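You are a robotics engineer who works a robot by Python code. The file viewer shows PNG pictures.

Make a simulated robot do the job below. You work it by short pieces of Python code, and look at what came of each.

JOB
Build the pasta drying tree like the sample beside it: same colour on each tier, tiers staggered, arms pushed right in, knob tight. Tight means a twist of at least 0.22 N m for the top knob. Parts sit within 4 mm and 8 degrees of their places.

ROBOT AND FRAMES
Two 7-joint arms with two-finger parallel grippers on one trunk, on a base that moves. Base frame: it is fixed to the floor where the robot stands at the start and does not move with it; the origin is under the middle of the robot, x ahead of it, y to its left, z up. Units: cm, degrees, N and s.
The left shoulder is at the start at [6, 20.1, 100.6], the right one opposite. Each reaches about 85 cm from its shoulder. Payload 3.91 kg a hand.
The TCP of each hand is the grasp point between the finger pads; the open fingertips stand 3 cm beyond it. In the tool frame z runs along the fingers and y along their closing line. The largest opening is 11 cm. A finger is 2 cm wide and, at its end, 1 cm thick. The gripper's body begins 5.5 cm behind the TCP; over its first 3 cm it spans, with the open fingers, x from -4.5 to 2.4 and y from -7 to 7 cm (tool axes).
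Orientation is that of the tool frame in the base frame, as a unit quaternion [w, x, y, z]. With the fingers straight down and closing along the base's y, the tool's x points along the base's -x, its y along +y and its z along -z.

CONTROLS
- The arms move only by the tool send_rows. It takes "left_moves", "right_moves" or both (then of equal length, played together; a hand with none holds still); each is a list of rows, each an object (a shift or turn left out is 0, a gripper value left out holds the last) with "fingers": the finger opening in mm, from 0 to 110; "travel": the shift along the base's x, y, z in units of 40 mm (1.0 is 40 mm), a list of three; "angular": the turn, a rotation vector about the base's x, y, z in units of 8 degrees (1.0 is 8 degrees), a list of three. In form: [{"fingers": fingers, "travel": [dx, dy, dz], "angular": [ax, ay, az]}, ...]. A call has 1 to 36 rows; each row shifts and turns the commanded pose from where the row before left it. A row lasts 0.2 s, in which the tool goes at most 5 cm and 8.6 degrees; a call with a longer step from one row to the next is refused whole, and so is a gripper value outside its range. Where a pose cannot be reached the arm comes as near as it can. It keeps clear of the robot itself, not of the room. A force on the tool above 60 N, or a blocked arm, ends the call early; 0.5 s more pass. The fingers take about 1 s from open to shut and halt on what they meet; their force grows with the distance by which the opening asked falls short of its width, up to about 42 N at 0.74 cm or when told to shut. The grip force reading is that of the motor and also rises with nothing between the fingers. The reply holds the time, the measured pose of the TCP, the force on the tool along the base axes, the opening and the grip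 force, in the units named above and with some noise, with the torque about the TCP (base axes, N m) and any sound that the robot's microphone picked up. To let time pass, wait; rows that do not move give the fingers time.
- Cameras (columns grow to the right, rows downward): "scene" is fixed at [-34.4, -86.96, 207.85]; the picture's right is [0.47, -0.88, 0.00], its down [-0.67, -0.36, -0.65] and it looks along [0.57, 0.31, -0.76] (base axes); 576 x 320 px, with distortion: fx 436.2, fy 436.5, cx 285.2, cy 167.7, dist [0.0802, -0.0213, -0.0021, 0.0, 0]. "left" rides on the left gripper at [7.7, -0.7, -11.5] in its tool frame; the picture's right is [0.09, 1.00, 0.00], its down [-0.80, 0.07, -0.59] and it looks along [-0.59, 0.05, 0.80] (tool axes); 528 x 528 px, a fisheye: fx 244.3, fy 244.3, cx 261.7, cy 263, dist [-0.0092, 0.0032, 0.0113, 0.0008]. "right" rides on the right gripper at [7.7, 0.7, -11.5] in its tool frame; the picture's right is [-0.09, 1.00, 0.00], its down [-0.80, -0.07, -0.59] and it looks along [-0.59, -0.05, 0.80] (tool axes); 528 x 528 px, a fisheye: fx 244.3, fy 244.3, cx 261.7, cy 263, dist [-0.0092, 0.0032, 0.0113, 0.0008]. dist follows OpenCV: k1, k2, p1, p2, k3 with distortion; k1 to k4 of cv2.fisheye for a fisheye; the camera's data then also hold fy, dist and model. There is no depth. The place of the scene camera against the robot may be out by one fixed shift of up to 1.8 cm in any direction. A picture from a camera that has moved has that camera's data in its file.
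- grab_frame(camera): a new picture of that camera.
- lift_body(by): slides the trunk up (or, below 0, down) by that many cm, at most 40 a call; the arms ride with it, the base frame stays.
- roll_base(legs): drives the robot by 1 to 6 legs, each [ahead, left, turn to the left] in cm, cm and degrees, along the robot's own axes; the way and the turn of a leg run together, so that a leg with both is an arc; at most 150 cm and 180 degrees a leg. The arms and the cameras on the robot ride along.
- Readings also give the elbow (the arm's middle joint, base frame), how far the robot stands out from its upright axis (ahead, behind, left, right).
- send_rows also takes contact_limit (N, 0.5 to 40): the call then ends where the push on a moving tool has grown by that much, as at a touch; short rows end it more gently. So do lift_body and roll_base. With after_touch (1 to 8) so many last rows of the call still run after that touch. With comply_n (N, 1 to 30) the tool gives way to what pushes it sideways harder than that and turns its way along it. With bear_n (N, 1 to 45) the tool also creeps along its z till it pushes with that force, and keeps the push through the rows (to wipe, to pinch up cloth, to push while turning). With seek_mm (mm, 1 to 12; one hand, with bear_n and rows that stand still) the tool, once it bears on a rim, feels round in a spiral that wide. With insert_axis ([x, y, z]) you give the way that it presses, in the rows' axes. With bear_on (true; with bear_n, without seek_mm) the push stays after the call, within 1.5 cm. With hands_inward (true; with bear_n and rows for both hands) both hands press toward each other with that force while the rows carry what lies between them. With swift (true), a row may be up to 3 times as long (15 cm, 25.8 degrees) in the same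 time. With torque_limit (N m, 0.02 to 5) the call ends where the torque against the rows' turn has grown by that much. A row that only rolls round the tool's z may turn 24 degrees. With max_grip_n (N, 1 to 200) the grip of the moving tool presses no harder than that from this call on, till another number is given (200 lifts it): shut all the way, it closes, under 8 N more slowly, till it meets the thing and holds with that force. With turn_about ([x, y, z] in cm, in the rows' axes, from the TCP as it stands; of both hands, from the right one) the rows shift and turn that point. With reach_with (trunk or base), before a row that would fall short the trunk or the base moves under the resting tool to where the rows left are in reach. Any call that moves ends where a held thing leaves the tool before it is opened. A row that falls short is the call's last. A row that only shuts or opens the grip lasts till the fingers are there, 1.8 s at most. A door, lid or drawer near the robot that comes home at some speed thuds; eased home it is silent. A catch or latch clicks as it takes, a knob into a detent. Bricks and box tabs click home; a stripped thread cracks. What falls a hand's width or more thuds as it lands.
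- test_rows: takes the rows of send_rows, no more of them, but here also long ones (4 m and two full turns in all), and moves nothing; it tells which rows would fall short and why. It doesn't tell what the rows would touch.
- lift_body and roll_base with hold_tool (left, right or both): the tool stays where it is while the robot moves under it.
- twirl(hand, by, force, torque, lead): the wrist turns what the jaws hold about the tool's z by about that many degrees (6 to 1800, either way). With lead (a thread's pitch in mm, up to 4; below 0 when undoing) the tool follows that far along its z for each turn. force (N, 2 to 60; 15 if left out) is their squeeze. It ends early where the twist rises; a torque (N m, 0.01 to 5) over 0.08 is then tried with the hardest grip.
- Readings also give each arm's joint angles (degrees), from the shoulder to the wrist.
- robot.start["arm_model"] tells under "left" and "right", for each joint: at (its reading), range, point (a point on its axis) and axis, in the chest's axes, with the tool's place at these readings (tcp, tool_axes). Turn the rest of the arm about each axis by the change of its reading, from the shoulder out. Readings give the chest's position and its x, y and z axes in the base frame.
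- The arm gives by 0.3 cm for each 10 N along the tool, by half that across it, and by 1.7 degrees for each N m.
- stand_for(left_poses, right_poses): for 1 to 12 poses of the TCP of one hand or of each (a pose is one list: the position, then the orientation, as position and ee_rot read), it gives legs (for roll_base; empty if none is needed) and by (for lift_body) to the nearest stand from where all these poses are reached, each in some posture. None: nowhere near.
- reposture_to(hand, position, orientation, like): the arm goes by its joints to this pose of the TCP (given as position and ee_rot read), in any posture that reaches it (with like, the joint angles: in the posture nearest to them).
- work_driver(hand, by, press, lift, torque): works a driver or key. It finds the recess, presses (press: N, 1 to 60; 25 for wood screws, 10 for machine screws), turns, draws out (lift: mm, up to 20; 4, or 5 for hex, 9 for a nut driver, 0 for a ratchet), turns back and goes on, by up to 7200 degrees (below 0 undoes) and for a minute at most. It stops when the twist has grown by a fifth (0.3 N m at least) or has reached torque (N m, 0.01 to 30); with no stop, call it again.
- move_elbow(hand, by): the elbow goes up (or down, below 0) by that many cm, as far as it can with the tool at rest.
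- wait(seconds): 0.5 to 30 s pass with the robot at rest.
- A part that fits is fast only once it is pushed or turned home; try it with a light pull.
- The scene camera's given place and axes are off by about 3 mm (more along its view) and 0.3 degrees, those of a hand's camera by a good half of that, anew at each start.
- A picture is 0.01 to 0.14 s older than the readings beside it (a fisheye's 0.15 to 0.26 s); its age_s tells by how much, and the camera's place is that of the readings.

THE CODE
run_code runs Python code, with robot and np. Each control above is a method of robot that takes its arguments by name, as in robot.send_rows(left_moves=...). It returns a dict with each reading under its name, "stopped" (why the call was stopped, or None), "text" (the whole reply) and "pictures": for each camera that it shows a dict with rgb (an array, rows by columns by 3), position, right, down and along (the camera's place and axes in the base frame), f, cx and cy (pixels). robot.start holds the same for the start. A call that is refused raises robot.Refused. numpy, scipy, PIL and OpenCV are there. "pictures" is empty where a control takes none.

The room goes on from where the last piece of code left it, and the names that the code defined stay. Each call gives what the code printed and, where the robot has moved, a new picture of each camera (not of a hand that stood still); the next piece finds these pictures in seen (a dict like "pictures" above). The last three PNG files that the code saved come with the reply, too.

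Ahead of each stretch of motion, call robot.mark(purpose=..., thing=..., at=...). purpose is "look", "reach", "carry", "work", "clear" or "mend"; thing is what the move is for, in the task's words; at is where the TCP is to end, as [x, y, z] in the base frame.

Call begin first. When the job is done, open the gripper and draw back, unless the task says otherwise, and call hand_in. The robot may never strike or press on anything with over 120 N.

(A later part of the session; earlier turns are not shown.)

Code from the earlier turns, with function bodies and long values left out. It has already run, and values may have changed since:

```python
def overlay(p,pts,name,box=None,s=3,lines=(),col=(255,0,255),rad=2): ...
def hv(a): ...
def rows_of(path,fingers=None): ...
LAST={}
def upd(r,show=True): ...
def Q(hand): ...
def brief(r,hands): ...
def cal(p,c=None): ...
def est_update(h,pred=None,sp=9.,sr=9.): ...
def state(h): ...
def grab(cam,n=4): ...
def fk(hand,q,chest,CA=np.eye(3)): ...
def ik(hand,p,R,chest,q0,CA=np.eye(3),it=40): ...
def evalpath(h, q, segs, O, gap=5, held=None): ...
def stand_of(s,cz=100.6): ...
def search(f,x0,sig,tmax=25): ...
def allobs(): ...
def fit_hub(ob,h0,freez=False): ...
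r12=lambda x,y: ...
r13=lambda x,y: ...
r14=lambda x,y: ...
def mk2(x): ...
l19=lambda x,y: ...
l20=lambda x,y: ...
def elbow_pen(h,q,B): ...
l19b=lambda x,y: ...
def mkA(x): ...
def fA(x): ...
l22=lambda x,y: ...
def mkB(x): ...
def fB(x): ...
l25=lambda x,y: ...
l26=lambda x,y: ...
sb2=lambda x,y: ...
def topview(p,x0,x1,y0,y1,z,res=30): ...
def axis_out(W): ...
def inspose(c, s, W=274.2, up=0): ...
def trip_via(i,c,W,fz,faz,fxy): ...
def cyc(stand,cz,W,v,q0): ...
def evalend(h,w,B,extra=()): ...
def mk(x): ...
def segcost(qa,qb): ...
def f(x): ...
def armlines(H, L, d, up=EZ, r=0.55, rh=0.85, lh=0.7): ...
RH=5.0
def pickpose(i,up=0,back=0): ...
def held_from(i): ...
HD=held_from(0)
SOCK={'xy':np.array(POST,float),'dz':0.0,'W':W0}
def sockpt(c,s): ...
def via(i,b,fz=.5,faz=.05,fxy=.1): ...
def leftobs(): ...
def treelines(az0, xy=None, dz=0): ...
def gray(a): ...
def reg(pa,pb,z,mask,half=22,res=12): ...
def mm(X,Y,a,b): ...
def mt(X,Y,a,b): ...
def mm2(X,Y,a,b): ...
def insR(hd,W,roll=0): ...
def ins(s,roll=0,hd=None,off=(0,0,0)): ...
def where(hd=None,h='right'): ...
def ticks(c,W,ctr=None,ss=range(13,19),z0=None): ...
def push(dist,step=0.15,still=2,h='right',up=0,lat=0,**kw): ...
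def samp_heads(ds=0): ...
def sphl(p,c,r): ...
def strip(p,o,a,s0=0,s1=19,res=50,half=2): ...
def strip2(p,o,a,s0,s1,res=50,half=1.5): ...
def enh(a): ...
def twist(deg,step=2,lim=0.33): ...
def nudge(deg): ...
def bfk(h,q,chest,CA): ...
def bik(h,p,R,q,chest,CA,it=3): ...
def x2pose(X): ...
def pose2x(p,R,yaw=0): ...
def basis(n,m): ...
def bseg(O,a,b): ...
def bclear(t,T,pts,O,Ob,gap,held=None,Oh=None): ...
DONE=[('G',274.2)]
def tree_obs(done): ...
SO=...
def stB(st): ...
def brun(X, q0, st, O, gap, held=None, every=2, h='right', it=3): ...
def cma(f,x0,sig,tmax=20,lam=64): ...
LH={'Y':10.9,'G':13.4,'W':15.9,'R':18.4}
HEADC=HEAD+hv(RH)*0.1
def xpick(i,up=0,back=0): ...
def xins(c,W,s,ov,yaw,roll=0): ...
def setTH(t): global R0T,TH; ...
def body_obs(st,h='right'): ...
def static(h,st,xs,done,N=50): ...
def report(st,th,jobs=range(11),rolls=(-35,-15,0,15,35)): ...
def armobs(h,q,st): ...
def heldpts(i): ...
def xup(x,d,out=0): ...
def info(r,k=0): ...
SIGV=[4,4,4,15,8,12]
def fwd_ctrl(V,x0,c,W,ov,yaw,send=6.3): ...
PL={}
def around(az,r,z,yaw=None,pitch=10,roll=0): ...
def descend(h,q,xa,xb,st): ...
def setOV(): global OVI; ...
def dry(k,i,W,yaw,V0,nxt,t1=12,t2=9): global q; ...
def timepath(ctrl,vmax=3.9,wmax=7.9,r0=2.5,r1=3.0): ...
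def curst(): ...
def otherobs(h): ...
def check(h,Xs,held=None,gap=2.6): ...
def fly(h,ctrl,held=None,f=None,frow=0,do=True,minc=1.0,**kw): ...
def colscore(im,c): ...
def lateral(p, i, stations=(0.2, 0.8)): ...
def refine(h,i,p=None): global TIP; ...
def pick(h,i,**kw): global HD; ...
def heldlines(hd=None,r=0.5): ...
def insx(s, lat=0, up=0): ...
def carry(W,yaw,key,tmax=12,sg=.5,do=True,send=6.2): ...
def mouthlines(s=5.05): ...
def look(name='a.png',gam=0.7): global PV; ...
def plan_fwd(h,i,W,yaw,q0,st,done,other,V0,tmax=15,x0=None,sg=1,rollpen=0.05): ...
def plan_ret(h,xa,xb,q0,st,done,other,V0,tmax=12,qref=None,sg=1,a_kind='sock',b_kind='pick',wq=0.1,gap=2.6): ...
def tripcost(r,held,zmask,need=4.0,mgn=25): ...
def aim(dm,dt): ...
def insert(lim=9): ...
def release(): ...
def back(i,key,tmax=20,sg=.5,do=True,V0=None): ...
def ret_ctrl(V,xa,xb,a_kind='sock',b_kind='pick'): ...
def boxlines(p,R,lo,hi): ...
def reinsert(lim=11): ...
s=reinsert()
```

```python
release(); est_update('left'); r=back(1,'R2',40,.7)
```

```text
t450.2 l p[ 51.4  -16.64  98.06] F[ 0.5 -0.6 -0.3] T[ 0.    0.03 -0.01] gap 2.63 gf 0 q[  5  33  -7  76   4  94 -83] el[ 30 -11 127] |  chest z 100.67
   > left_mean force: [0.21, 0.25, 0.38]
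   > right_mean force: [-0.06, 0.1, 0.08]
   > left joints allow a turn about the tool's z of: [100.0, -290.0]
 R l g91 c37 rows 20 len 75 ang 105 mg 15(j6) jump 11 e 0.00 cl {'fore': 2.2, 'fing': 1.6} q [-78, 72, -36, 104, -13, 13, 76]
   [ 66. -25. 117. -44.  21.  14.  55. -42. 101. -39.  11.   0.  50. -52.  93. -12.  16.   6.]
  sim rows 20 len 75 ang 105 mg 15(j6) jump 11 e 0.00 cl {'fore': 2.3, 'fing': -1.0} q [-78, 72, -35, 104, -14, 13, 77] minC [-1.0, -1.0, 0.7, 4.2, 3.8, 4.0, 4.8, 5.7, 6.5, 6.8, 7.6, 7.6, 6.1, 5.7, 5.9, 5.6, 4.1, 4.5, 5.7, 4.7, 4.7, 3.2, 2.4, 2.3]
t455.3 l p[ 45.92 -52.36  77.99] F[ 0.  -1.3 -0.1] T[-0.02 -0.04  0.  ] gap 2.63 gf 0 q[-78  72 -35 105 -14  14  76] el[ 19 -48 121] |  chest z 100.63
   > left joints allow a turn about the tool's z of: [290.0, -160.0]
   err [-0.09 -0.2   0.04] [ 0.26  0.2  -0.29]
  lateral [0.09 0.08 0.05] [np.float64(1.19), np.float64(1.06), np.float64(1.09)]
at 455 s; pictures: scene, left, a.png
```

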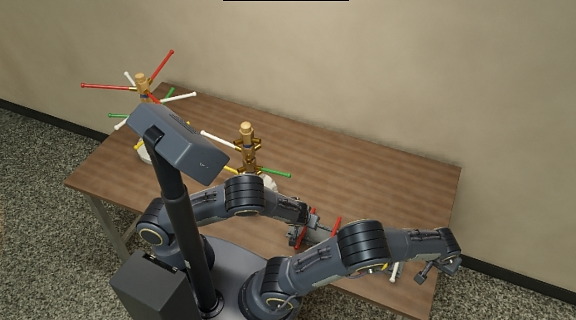

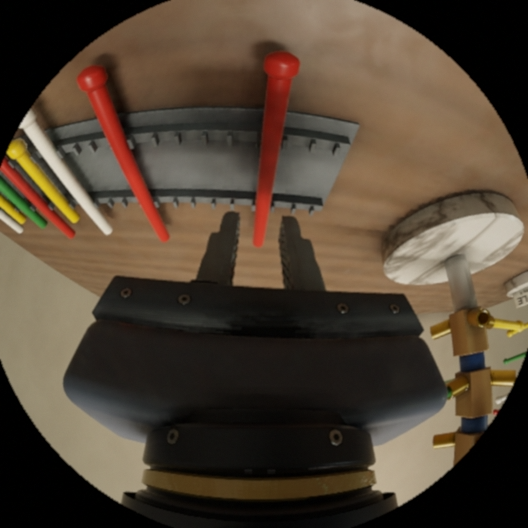

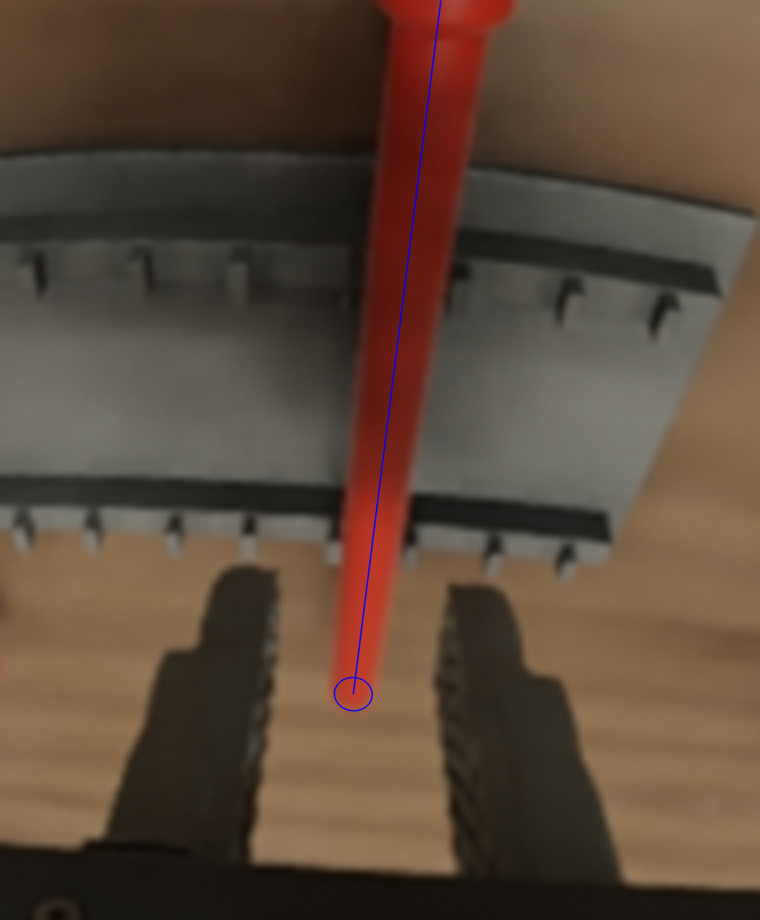

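```python
setTH(35); q_=descend('left',Q('left'),pose2x(*state('left'),RH),xpick(1),curst())
V,qi=plan_fwd('left',1,34.2,-145.8,q_,curst(),DONE,otherobs('left'),PL['F3'],40,None,.8); print(V.round()); PL['F3']=V
```

```text
D rows 1 len 4 ang 5 mg 35(j2) jump 6 e 0.00 cl {'fore': -1.8} q [-82, 83, -39, 104, -11, 6, 82]
 F l R 34.2 g129 c107 roll 33 rows 23 len 72 ang 169 mg 11(j6) jump 11 e 0.00 cl {'fore': -1.8, 'body': 3.8, 'held': 2.5} q [28, 53, 57, 41, -23, 104, -147]
[ 58. -61.  85. -63.  27.  -0.  67. -50. 101. -88.  -7.  13.  73. -39.  99. -98.   7.  30.  33.]
at 455 s; pictures: none, as the robot has not moved
```

```python
setTH(30); r=pick('left',1)
if r is not None and 0.9<r['left_finger_gap']<1.2:
    P=grab('left',4); overlay(cal(P),[],'b.png',(200,50,330,300),3,heldlines(),col=(0,0,255))
    r=carry(34.2,-145.8,'F3',40,.6)
```

```text
t456.5 l p[ 46.54 -52.01  73.95] F[ 0.2  1.  -0.2] T[-0.01  0.03 -0.01] gap 2.63 gf 0 q[-76  79 -35 103 -12   9  78] el[ 20 -50 118] |  chest z 100.63
   > left joints allow a turn about the tool's z of: [300.0, -160.0]
   err [ 0.07  0.04 -0.07] [-0.17  0.05  0.13]
t457.3 l p[ 46.61 -51.85  73.88] F[-0.1 -0.3 -0.3] T[ 0.01 -0.01  0.  ] gap 1.03 gf 42 q[-76  79 -35 103 -12   9  78] el[ 19 -50 118] |  chest z 100.63
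   > left_mean force: [0.07, 0.04, 0.3]
   > right_mean force: [0.05, -0.11, 0.0]
   > left joints allow a turn about the tool's z of: [300.0, -160.0]
[-7.29  0.    6.42] [-7.33  0.    6.53]
 F l R 34.2 g184 c39 roll 40 rows 23 len 73 ang 166 mg 21(j6) jump 11 e 0.00 cl {'fore': 1.4, 'body': 3.6, 'held': 2.5} q [37, 52, 69, 52, -26, 94, -147]
   [ 56. -61.  85. -38.   7.  -9.  68. -52. 102. -66. -25.   8.  72. -35. 104. -91.  -0.  33.  40.]
  sim rows 23 len 73 ang 166 mg 21(j6) jump 11 e 0.00 cl {'fore': 1.4, 'body': 3.6, 'held': 0.3} q [38, 52, 70, 53, -27, 94, -147] minC [1.4, 1.7, 2.6, 4.6, 3.6, 4.2, 4.2, 4.2, 6.1, 4.7, 4.9, 5.5, 4.4, 4.0, 4.4, 5.4, 5.7, 5.6, 5.6, 4.9, 5.1, 6.2, 7.1, 4.3, 2.0, 0.8, 0.3]
t463.0 l p[ 63.27 -17.2  106.04] F[ 0.7 -0.3 -0.4] T[0.01 0.   0.02] gap 1.06 gf 42 q[  37   51   68   53  -25   94 -147] el[ 33   0 115] |  chest z 100.5
   > left joints allow a turn about the tool's z of: [30.0, -340.0]
   err [ 0.02 -0.02  0.2 ] [ 0.19  0.31 -0.08]
   tip s 6.23 lat 0.01 up 0.28 | F ax/lat/up [ 0.3 -0.6 -0.5] mean [ 0.1 -0.   0.3] T [ 0.01 -0.01  0.02]
   model px (x14): mouth [290. 422.] tip [320. 397.] cm per 14x-px 0.0072
at 463 s; pictures: scene, left, b.png, a.png
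```

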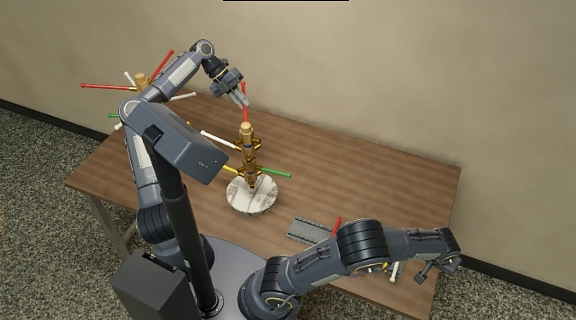

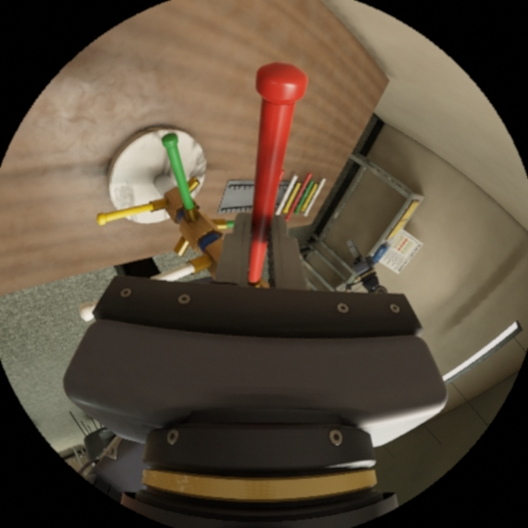

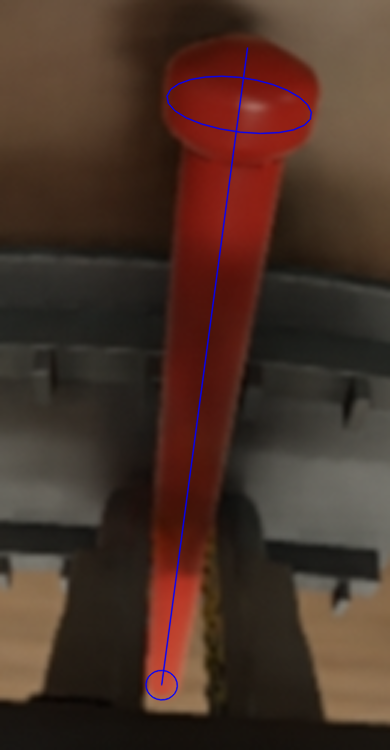

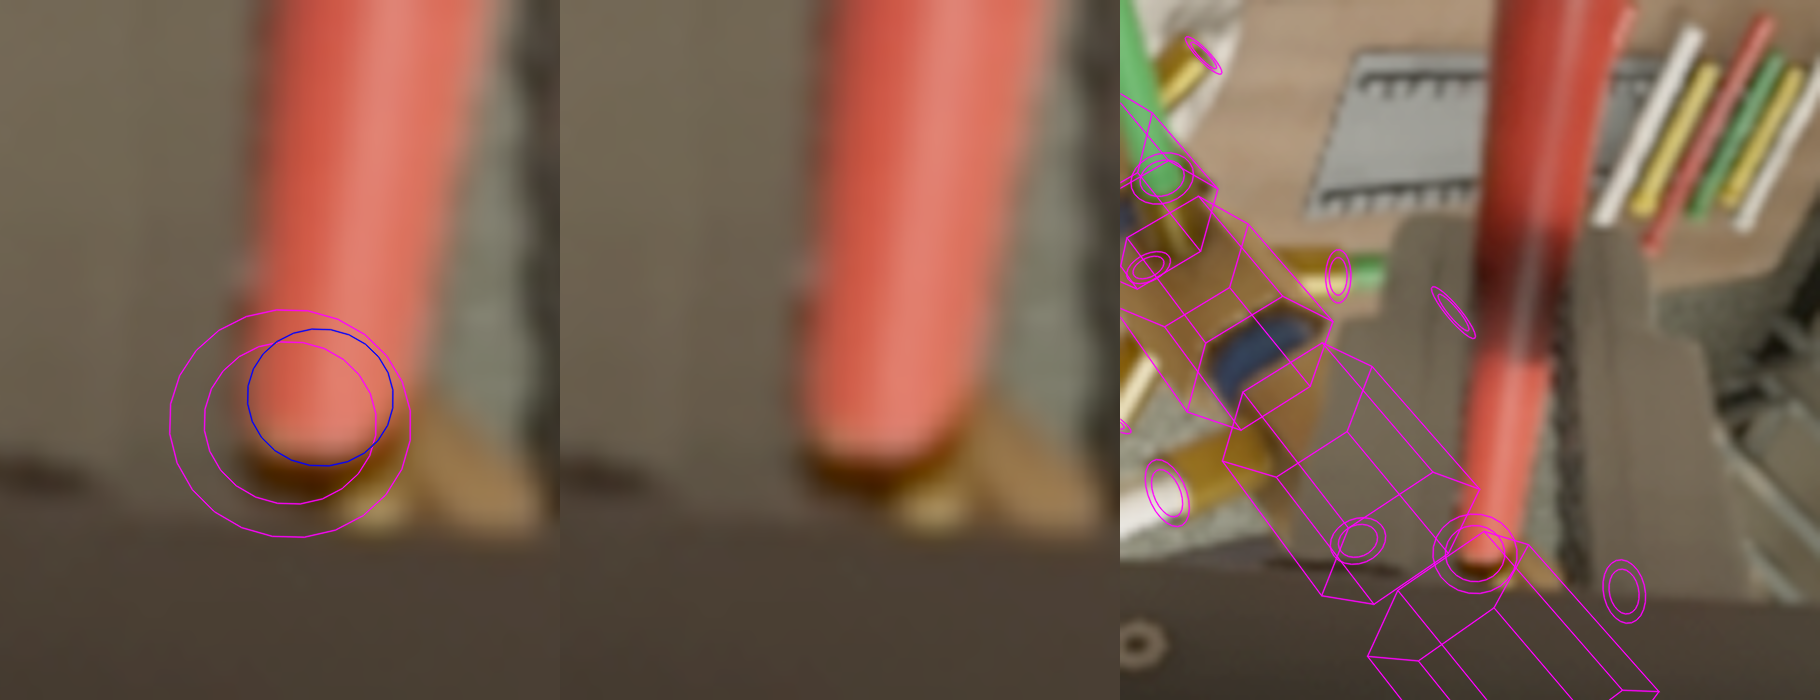

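```python
aim((8,5),(4,0)); s=insert(10)
if s>3: look()
```

```text
aim lat -0.00 up 0.05
t465.9 l p[ 59.99 -19.27 105.21] F[2.2 1.8 0.5] T[ 0.   -0.06  0.04] gap 1.06 gf 42 q[  44   48   72   67  -24   86 -144] el[ 30   3 116] |  chest z 100.84
   > left joints allow a turn about the tool's z of: [40.0, -350.0]
   > stopped in row 11 (left hand): the force on the tool changed by as much as was asked; the commanded pose now lies on the row's line, as far along as the tool got
   tip s 2.40 lat -0.08 up 0.15 | F ax/lat/up [2.9 0.3 0. ] mean [2.9 0.3 0. ] T [-0.03 -0.05  0.05]
at 466 s; pictures: scene, left
```

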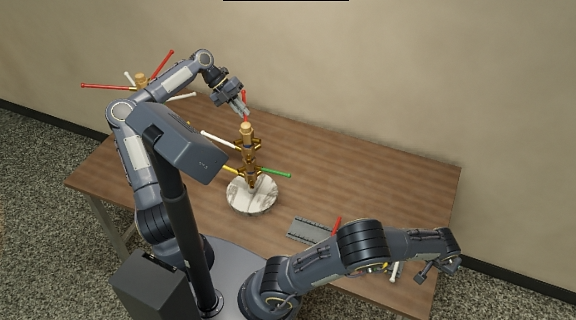

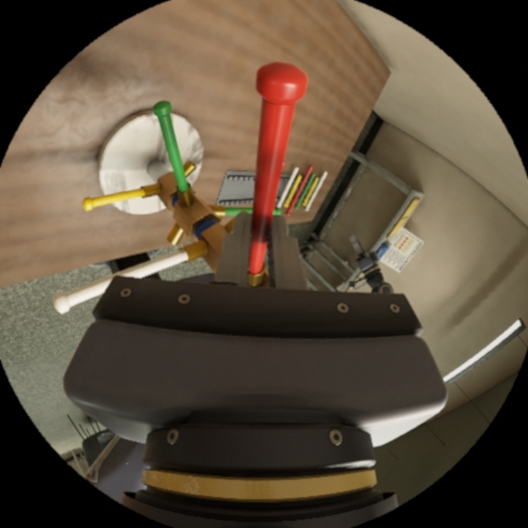

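```python
release(); est_update('left')
xa=pose2x(*state('left'),SOCK['yaw']); XPL=np.array([29,5,114,-52,-12,0.])
V,qlp=plan_ret('left',xa,XPL,Q('left'),curst(),DONE,otherobs('left'),np.r_[54,-10,120,-115,5,20,40,-2,118,-75,-5,5],25,np.array([30,20,0,100,0,60,-60]),.8,'sock','free',0.03); print(V.round(),np.round(fk('left',qlp,*stB(curst()))[2]).tolist())
CL=ret_ctrl(V[None],xa,XPL,'sock','free')[0]
x0=pose2x(*state('right'),0); xb=xpick(10,4,.5); CR_=np.array([x0,x0*.55+xb*.45+[0,0,2,0,0,0],xb+[-.4,0,3,0,0,0],xb])
def fly2(cl,cr,do=True):
    P={};rows={}; ok=True
    for h,c in(('left',cl),('right',cr)):
        P[h],Xs=timepath(c); r=check(h,Xs); rows[h]=rows_of(P[h]); ok&=r['e'][0]<0.3 and r['mg'][0].min()>8 and r['C'][0][4:].min()>1.8
    n=max(map(len,rows.values())); a={h+'_moves':[dict(travel=[0,0,0])]*(n-len(v))+v for h,v in rows.items()}
    tx=robot.test_rows(**a)['text']; ok&=tx=='every row is in reach'
    if not ok: print('NOT OK',tx)
    if not(ok and do): return
    r=robot.send_rows(**a); upd(r,False); brief(r,['left','right'])
    for h in P: print('   err',*est_update(h,P[h][-1],.15,.3))
    return r
fly2(CL,CR_,False)
```

```text
t466.7 l p[ 59.9  -19.42 105.1 ] F[-0.5 -0.5 -0.4] T[ 0.01 -0.02  0.  ] gap 2.56 gf 0 q[  44   48   72   67  -23   85 -144] el[ 30   3 116] |  chest z 100.84
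   > left_mean force: [1.01, 0.68, 0.35]
   > right_mean force: [0.13, -0.04, -0.15]
   > left joints allow a turn about the tool's z of: [40.0, -350.0]
 R l g88 c50 rows 20 len 66 ang 150 mg 9(j6) jump 11 e 0.05 cl {'fing': 2.0} q [30, -8, -37, 81, 25, 106, -116]
[ 34. -29. 131. -99.  47.  -8.  29.  -7. 119. -43.  12.  41.] [[12.0, -27.0, 86.0], [12.0, -22.0, 101.0], [11.0, -19.0, 111.0], [8.0, -12.0, 133.0], [12.0, -3.0, 132.0], [20.0, 17.0, 131.0], [22.0, 13.0, 126.0]]
  sim rows 20 len 66 ang 151 mg 8(j6) jump 11 e 0.00 cl {'fing': -1.0} q [31, -7, -36, 81, 25, 107, -116] minC [-1.0, -1.0, 1.0, 4.1, 5.2, 5.7, 7.3, 9.4, 11.4, 13.6, 13.0, 10.1, 8.2, 7.4, 7.5, 8.2, 9.5, 10.6, 11.0, 11.5, 12.5, 14.1, 15.5, 16.0]
  sim rows 5 len 21 ang 18 mg 34(j4) jump 7 e 0.00 cl {} q [55, 31, 17, 118, -19, -1, -35] minC [25.5, 25.5, 25.9, 26.8, 26.8, 26.8, 26.8, 26.8, 27.0, 27.1]
at 467 s; pictures: scene, left
```

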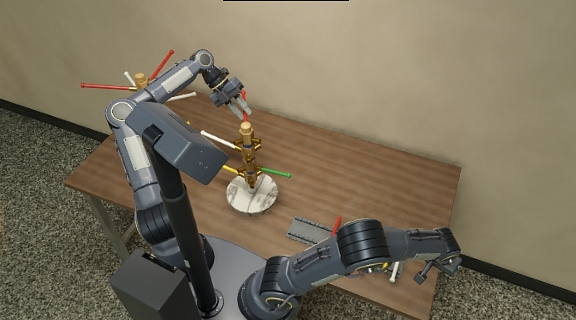

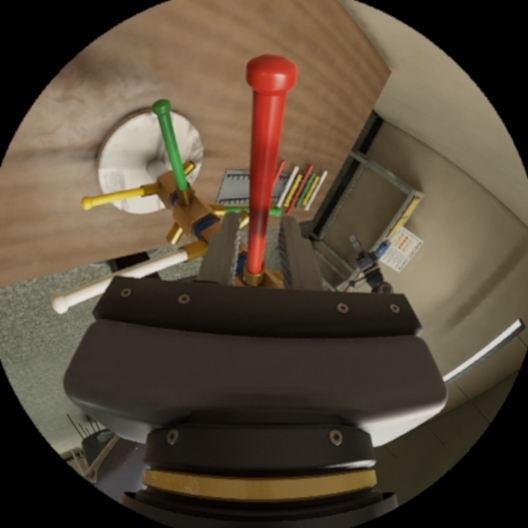

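```python
st=curst(); ORW=np.vstack([armobs('right',np.array(v,float),st) for v in([-71,59,-9,79,-23,63,102],[-63,52,13,65,-35,89,104],[-69,47,-27,119,6,13,7])]); O=np.vstack([tree_obs(DONE+[('R',154.2),('G',154.2)]),SO+[0,0,0,.5]]); O1=np.vstack([tree_obs(DONE),SO+[0,0,0,.5]])
Bs=basis(5,22)
def ctrlP(V): return np.concatenate([np.tile(np.array([xa,xup(xa,2.5,.8),xup(xa,5,2)]),(len(V),1,1)),V.reshape(len(V),-1,6)],1)
def runP(V):
    r=brun(Bs@ctrlP(V),Q('left'),st,O1,2.6,None,1,'left',3); r['C'][:,:4,5]=9
    t,T,pts,_=bfk('left',r['Q'][:,-1],*stB(st)); r['ce']=bclear(t,T,pts,ORW,ORW[:1],2.6)[:,1:].min(1); r['cu']=bclear(t,T,pts,ORW,ORW[:1],2.6)[:,0]; r['co']=bclear(t,T,pts,O,O[:1],2.6).min(1); return r
def f(V):
    r=runP(V); return tripcost(r,None,0)+2*np.maximum(0,12-r['ce'])+2*np.maximum(0,6-r['cu'])+2*np.maximum(0,9-r['co'])
V,c,g=cma(f,np.r_[54,-10,120,-125,5,30,38,8,120,-100,0,20],np.array(SIGV*2),25,40); r=runP(V[None]); print(g,c,V.round(),info(r),r['ce'],r['cu'],r['co'],np.round(fk('left',r['Q'][0,-1],*stB(st))[2]).tolist())
CL=ctrlP(V[None])[0]; fly2(CL,CR_,False)
```

```text
77 24.414655973417528 [  48.   -4.  123. -118.    8.   63.   51.   -4.  120. -119.    8.   62.] rows 7 len 27 ang 32 mg 25(j7) jump 8 e 0.00 cl {'fing': 0.6} q [90, 34, 98, 67, -1, 86, -147] [12.] [6.01] [10.92] [[12.0, -27.0, 86.0], [12.0, -22.0, 101.0], [12.0, -13.0, 107.0], [12.0, 6.0, 121.0], [21.0, 8.0, 124.0], [40.0, 13.0, 131.0], [43.0, 8.0, 128.0]]
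  sim rows 7 len 27 ang 32 mg 25(j7) jump 8 e 0.00 cl {'fing': -1.0} q [90, 34, 98, 67, 0, 86, -147] minC [-1.0, -1.0, 0.8, 4.2, 7.9, 8.2, 8.3, 9.3, 10.9, 11.8, 11.4]
  sim rows 5 len 21 ang 18 mg 34(j4) jump 7 e 0.00 cl {} q [55, 31, 17, 118, -19, -1, -35] minC [25.5, 25.5, 25.9, 26.8, 26.8, 26.8, 26.8, 26.8, 27.0, 27.1]
at 467 s; pictures: scene
```

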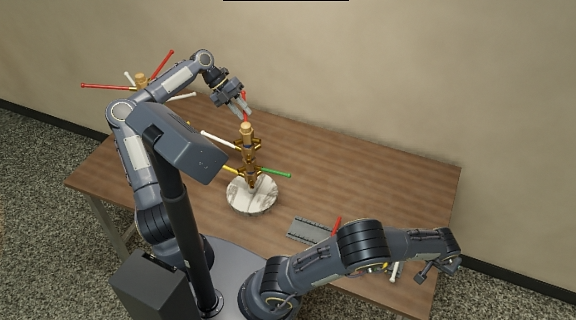

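```python
robot.mark(purpose='reach',thing='yellow arm (right); the left hand draws back',at=[float(v) for v in x2pose(xpick(10))[0]])
r=fly2(CL,CR_)
p=refine('right',10); overlay(cal(p),[],'a.png',(170,70,360,300),4,armlines(HEADC[10],LH['Y'],hv(RH),r=0.5,rh=.8),col=(0,0,255));
```

```text
sim rows 7 len 27 ang 32 mg 25(j7) jump 8 e 0.00 cl {'fing': -1.0} q [90, 34, 98, 67, 0, 86, -147] minC [-1.0, -1.0, 0.8, 4.2, 7.9, 8.2, 8.3, 9.3, 10.9, 11.8, 11.4]
  sim rows 5 len 21 ang 18 mg 34(j4) jump 7 e 0.00 cl {} q [55, 31, 17, 118, -19, -1, -35] minC [25.5, 25.5, 25.9, 26.8, 26.8, 26.8, 26.8, 26.8, 27.0, 27.1]
t469.6 l p[ 49.43  -1.9  121.44] F[-0.4  0.8  0.1] T[ 0.03  0.   -0.02] gap 2.56 gf 0 q[  90   34   98   66    0   86 -148] el[ 12   6 121] | r p[ 46.96 -82.7   77.94] F[-0.4 -0.1 -1.2] T[-0.02  0.01  0.  ] gap 2.55 gf 0 q[ 55  31  16 118 -18  -1 -35] el[ 22 -85 123] |  chest z 100.67
   > left joints allow a turn about the tool's z of: [60.0, -340.0]
   > right joints allow a turn about the tool's z of: [320.0, -210.0]
   err [-0.07  0.12 -0.09] [ 0.14  0.05 -0.08]
   err [ 0.14 -0.04 -0.07] [-0.12  0.06 -0.2 ]
  lateral [-0.13 -0.14 -0.1 ] [np.float64(1.14), np.float64(1.13), np.float64(1.18)]
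at 470 s; pictures: scene, right, left, a.png
```

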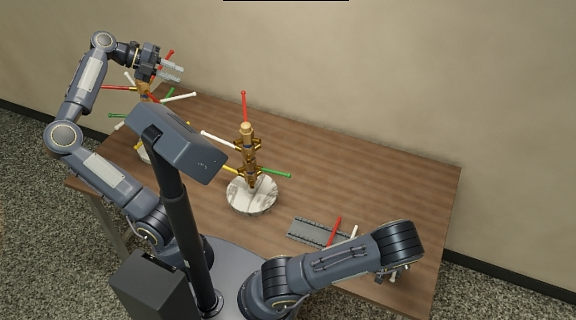

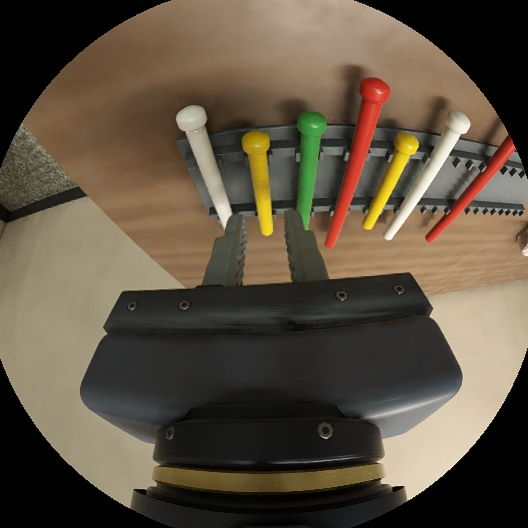

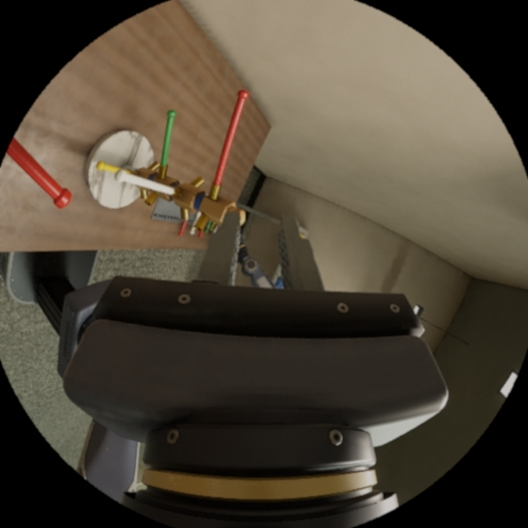

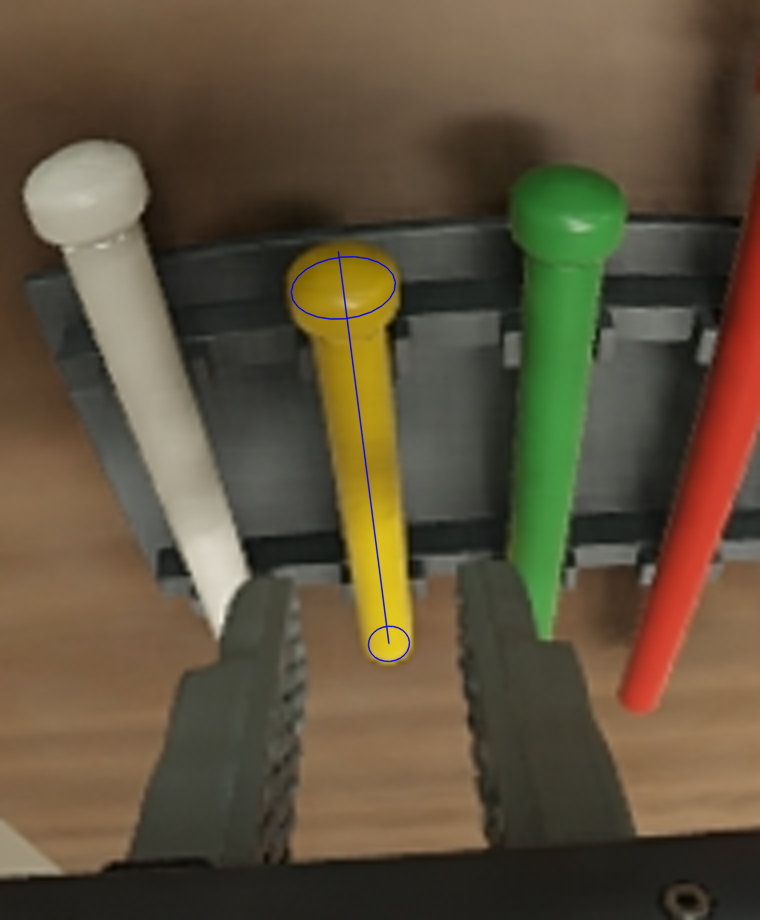

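```python
r=pick('right',10)
if r is not None and 0.9<r['right_finger_gap']<1.2:
    P=grab('right',4); overlay(cal(P),[],'b.png',(200,130,330,300),4,heldlines(),col=(0,0,255))
    r=carry(334.2,154.2,'F4',40,.6)
```

```text
t470.9 r p[ 47.48 -82.71  74.1 ] F[ 0.1  0.1 -0.1] T[0.01 0.   0.02] gap 2.55 gf 0 q[ 54  38  14 116 -20  -6 -36] el[ 24 -87 120] |  chest z 100.67
   > right joints allow a turn about the tool's z of: [350.0, -250.0]
   err [0.13 0.01 0.09] [ 0.08 -0.33  0.16]
t471.7 r p[ 47.43 -82.67  73.9 ] F[ 0.3  4.  -0.1] T[0.06 0.   0.03] gap 1.05 gf 42 q[ 54  38  14 116 -20  -6 -36] el[ 24 -87 120] |  chest z 100.67
   > left_mean force: [0.04, -0.19, -0.13]
   > right_mean force: [0.15, 1.75, -0.02]
   > right joints allow a turn about the tool's z of: [350.0, -250.0]
[-5.54  0.    5.52] [-5.61  0.    5.54]
 F r Y 334.2 g90 c28 roll -4 rows 21 len 60 ang 153 mg 25(j6) jump 10 e 0.00 cl {'body': 1.6, 'held': 2.6} q [-16, 82, 32, 31, -32, 90, -121]
   [ 58. -65.  80.  45.   1. -14.  63. -54.  84.  69.  14. -12.  67. -43.  86.  92.  22.  -9.  -4.]
  sim rows 21 len 60 ang 153 mg 25(j6) jump 9 e 0.00 cl {'held': 0.3} q [-16, 82, 32, 31, -31, 90, -120] minC [27.7, 27.7, 27.5, 26.5, 25.6, 23.4, 20.3, 17.3, 14.5, 11.7, 9.2, 6.9, 5.1, 4.2, 4.0, 4.0, 4.1, 4.2, 4.4, 4.6, 4.7, 3.3, 2.0, 0.9, 0.3]
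t477.0 r p[ 62.98 -32.53  85.05] F[-0.5  0.5  0.1] T[0.01 0.   0.04] gap 1.05 gf 42 q[ -15   81   32   33  -31   89 -120] el[ 44 -55 109] |  chest z 100.6
   > right joints allow a turn about the tool's z of: [300.0, -50.0]
   err [-0.1   0.01 -0.02] [-0.02  0.08 -0.19]
   tip s 6.11 lat -0.01 up 0.10 | F ax/lat/up [-0.6  0.2  0.2] mean [-0.6  1.6  0.1] T [0.02 0.   0.04]
   model px (x14): mouth [286. 427.] tip [279. 381.] cm per 14x-px 0.0066
at 477 s; pictures: scene, right, b.png, a.png
```

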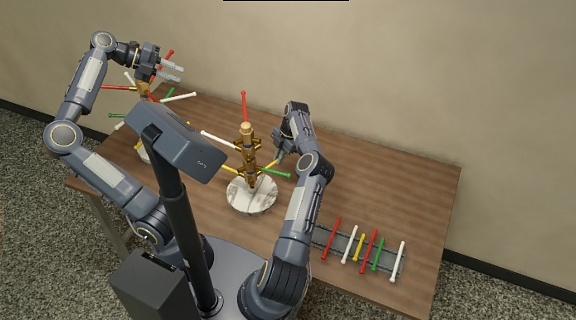

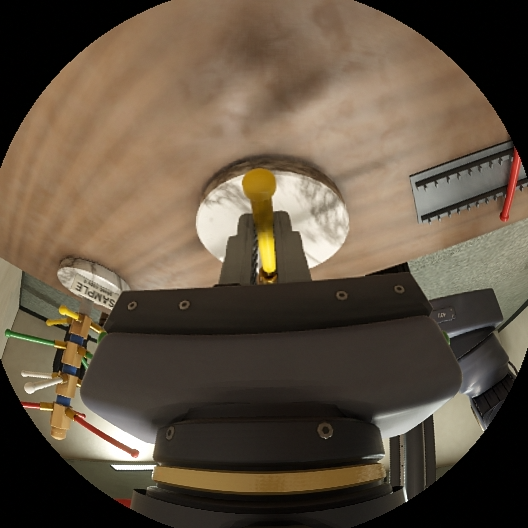

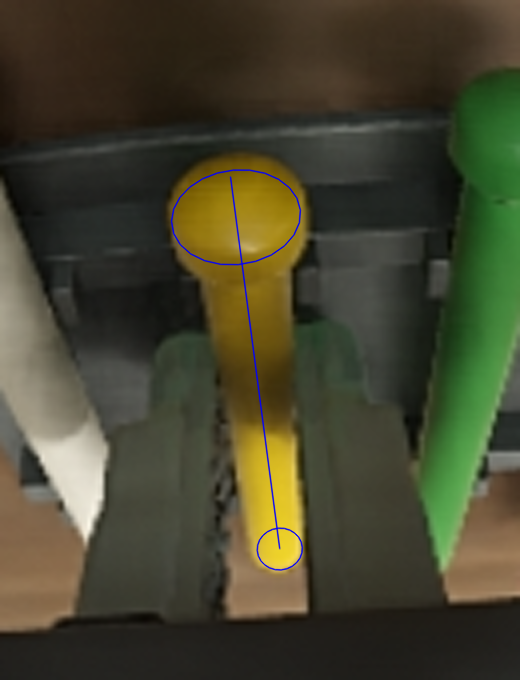

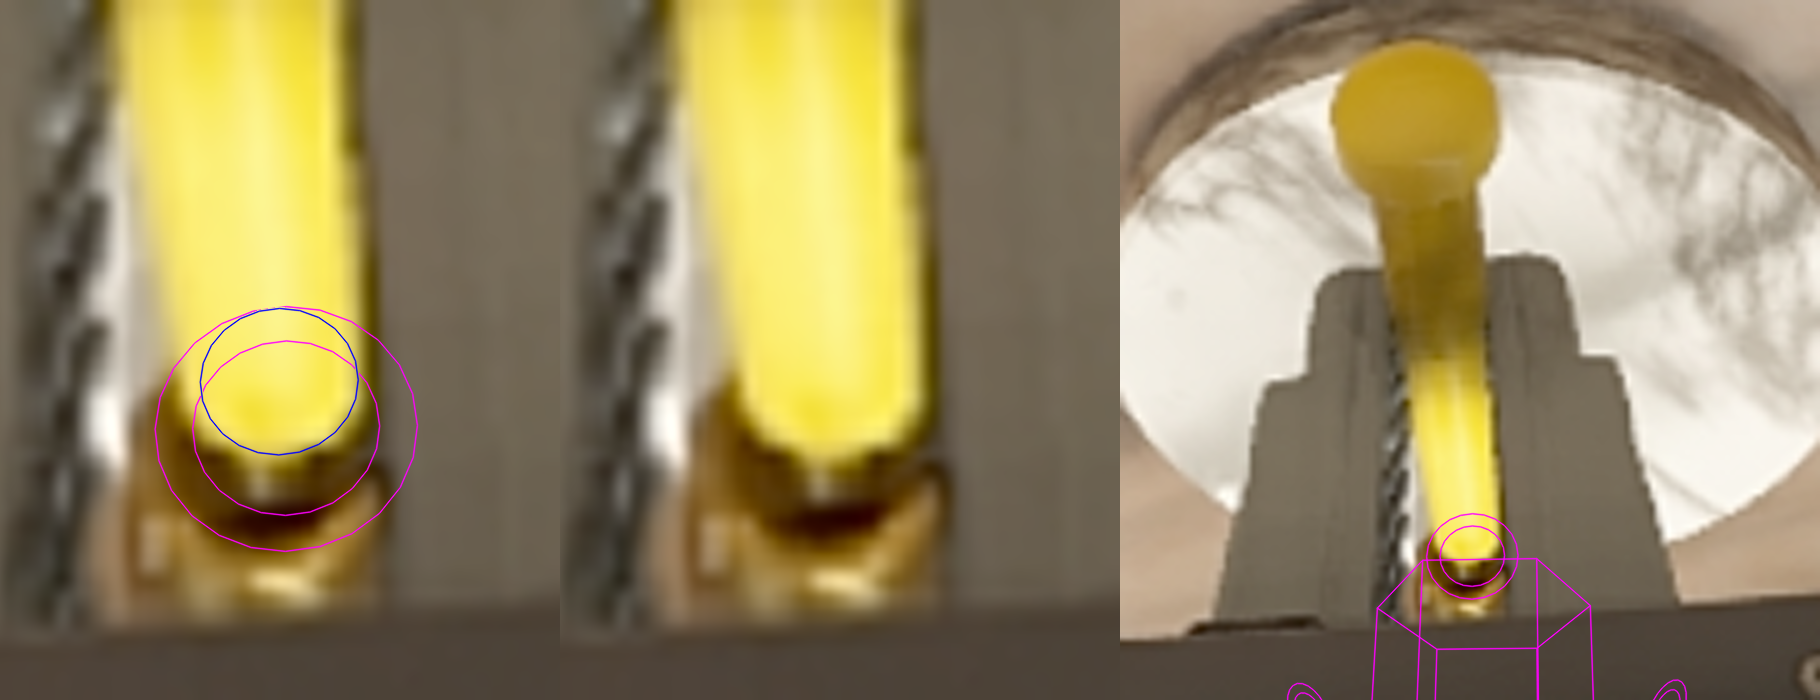

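```python
aim((-22,17),(-5,6)); s=insert(11)
if s>3: look()
```

```text
aim lat 0.11 up 0.08
t480.0 r p[ 59.76 -30.8   84.53] F[ 2.1 -0.9 -0.1] T[ 0.03 -0.02  0.  ] gap 1.05 gf 42 q[ -15   78   32   45  -30   82 -115] el[ 44 -56 111] |  chest z 100.6
   > right joints allow a turn about the tool's z of: [310.0, -60.0]
   > stopped in row 11 (right hand): the force on the tool changed by as much as was asked; the commanded pose now lies on the row's line, as far along as the tool got
   tip s 2.34 lat 0.09 up 0.16 | F ax/lat/up [ 2.2  0.1 -0.5] mean [ 2.2  0.1 -0.5] T [ 0.04 -0.   -0.01]
at 480 s; pictures: scene, right
```

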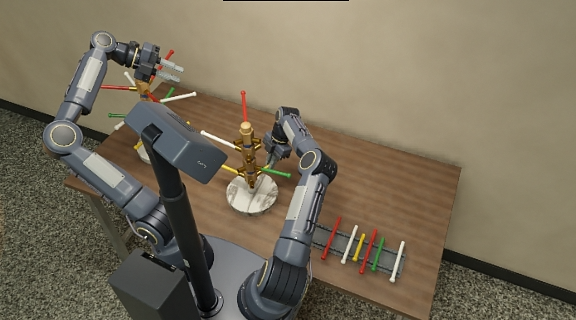

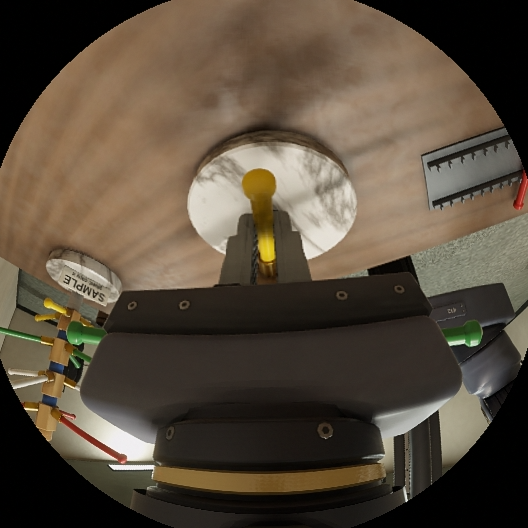

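```python
release(); est_update('right'); r=back(7,'R4',40,.6)
```

```text
t481.4 r p[ 59.77 -30.82  84.5 ] F[0.8 0.2 0.1] T[-0.02 -0.02  0.01] gap 2.62 gf 0 q[ -15   78   31   45  -30   82 -115] el[ 44 -56 111] |  chest z 100.6
   > left_mean force: [0.12, 0.05, -0.13]
   > right_mean force: [0.64, -0.03, 0.41]
   > right joints allow a turn about the tool's z of: [310.0, -60.0]
 R r g59 c34 rows 21 len 69 ang 150 mg 20(j4) jump 9 e 0.00 cl {'body': 1.7, 'fing': 1.9} q [27, 31, -2, 131, -4, -16, -34]
   [ 58. -45. 109.  95.   1.  -5.  56. -53.  95.  66.   2.  -1.  55. -64.  86.  38.   2.   2.]
  sim rows 21 len 68 ang 150 mg 20(j4) jump 10 e 0.00 cl {'body': 1.7, 'fing': -1.0} q [26, 31, -2, 131, -5, -16, -33] minC [-1.0, -0.8, 1.1, 3.7, 4.1, 5.2, 6.5, 7.7, 9.1, 10.3, 11.1, 11.2, 10.6, 9.6, 9.5, 10.7, 12.9, 14.3, 15.5, 17.0, 18.8, 20.9, 20.7, 21.1, 21.3]
t487.4 r p[ 45.95 -72.91  78.1 ] F[ 0.1  0.  -0.1] T[ 0.    0.   -0.02] gap 2.62 gf 0 q[ 26  31  -2 131  -4 -16 -34] el[ 27 -79 125] |  chest z 100.79
   > right joints allow a turn about the tool's z of: [330.0, -250.0]
   err [-0.05 -0.22  0.09] [-0.18  0.18 -0.26]
  lateral [0.17 0.15 0.16] [np.float64(1.1), np.float64(1.11), np.float64(1.14)]
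at 487 s; pictures: scene, right, a.png
```

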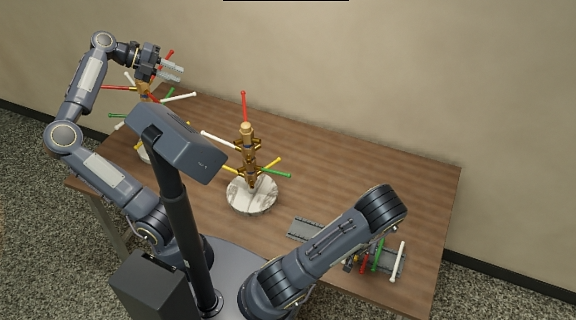

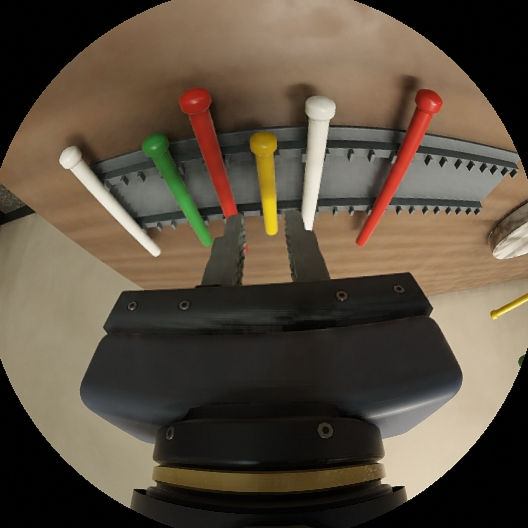

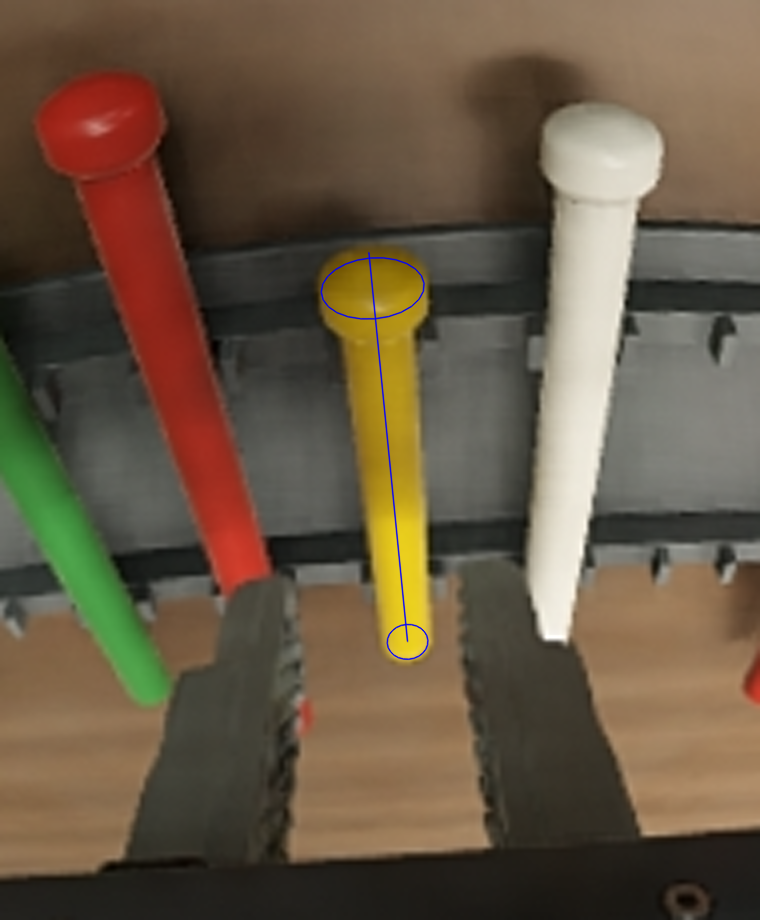

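```python
r=pick('right',7)
if r is not None and 0.9<r['right_finger_gap']<1.2:
    r=carry(214.2,34.2,'F5',25,.6)
```

```text
t488.5 r p[ 46.34 -72.47  73.84] F[-0.5 -0.2  0.2] T[ 0.03 -0.02 -0.01] gap 2.62 gf 0 q[ 29  40  -1 128  -6 -23 -34] el[ 31 -80 121] |  chest z 100.79
   > right joints allow a turn about the tool's z of: [330.0, -250.0]
   err [-0.11 -0.   -0.15] [-0.   -0.15  0.2 ]
t489.5 r p[ 46.32 -72.49  73.8 ] F[ 0.2 -0.2 -0.1] T[0.01 0.03 0.04] gap 1.06 gf 42 q[ 29  40  -1 128  -6 -23 -34] el[ 31 -80 121] |  chest z 100.79
   > left_mean force: [-0.25, 0.13, -0.33]
   > right_mean force: [0.16, 0.09, 0.5]
   > right joints allow a turn about the tool's z of: [330.0, -250.0]
[-5.73  0.    5.47] [-5.59  0.    5.53]
 F r Y 214.2 g70 c16 roll -0 rows 12 len 45 ang 34 mg 22(j4) jump 11 e 0.00 cl {'body': 2.2, 'held': 2.5} q [-70, 47, -28, 119, 10, 13, 3]
   [ 49. -61.  82.  28.  10.   4.  42. -47.  83.  29.  14.   3.  -0.]
  sim rows 12 len 45 ang 34 mg 22(j4) jump 11 e 0.00 cl {'held': 0.4} q [-70, 47, -29, 119, 11, 13, 2] minC [21.8, 21.8, 21.6, 20.8, 18.0, 14.8, 11.8, 9.8, 8.9, 8.5, 7.9, 7.1, 5.3, 2.6, 1.0, 0.4]
t493.0 r p[ 40.15 -33.86  84.95] F[ 0.6 -0.1 -0.1] T[ 0.    0.02 -0.04] gap 1.06 gf 42 q[-70  47 -28 119  11  13   3] el[ 20 -48 130] |  chest z 100.82
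   > right joints allow a turn about the tool's z of: [200.0, -250.0]
   err [-0.1   0.32 -0.11] [ 0.22  0.16 -0.16]
   tip s 6.09 lat -0.32 up 0.01 | F ax/lat/up [-0.5  0.4 -0. ] mean [-0.1  0.   0.5] T [-0.02 -0.02 -0.04]
   model px (x14): mouth [284. 427.] tip [324. 368.] cm per 14x-px 0.0066
at 493 s; pictures: scene, right, a.png
```

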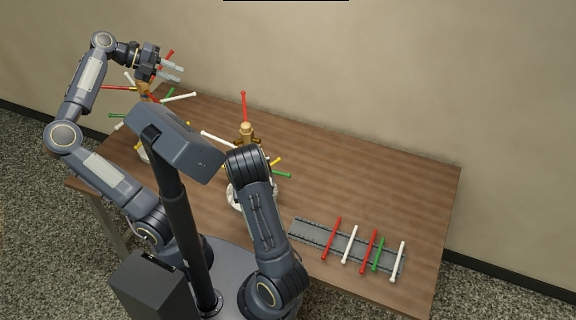

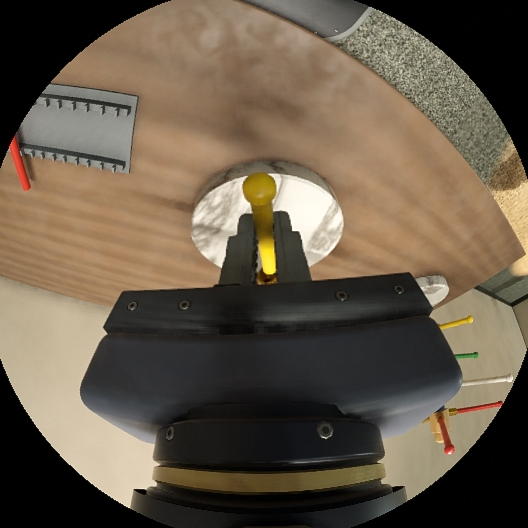

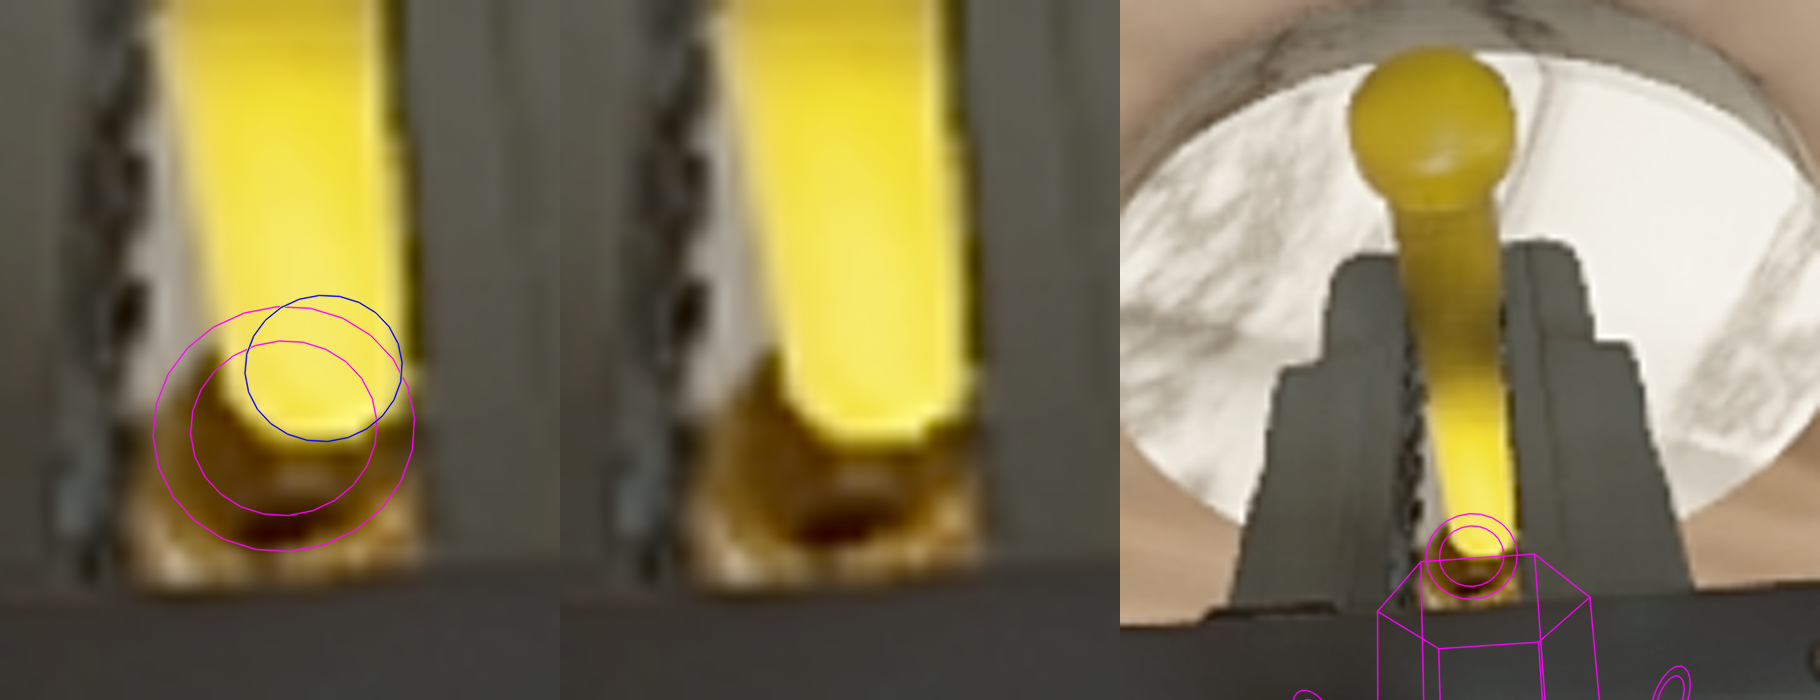

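```python
aim((-5,20),(-7,5)); SOCK['lat']-=0.07; s=insert(11)
if s>3: look()
```

```text
aim lat -0.01 up 0.11
t495.9 r p[ 43.45 -32.03  84.39] F[-2.3 -0.3  0. ] T[-0.05  0.1   0.04] gap 1.06 gf 42 q[-66  51 -27 112  10  16   2] el[ 22 -47 129] |  chest z 100.82
   > right joints allow a turn about the tool's z of: [220.0, -240.0]
   > stopped in row 11 (right hand): the force on the tool changed by as much as was asked; the commanded pose now lies on the row's line, as far along as the tool got
   tip s 2.38 lat 0.02 up 0.13 | F ax/lat/up [ 2.  -1.  -0.4] mean [ 2.  -1.  -0.4] T [-0.01 -0.11  0.04]
at 496 s; pictures: scene, right
```

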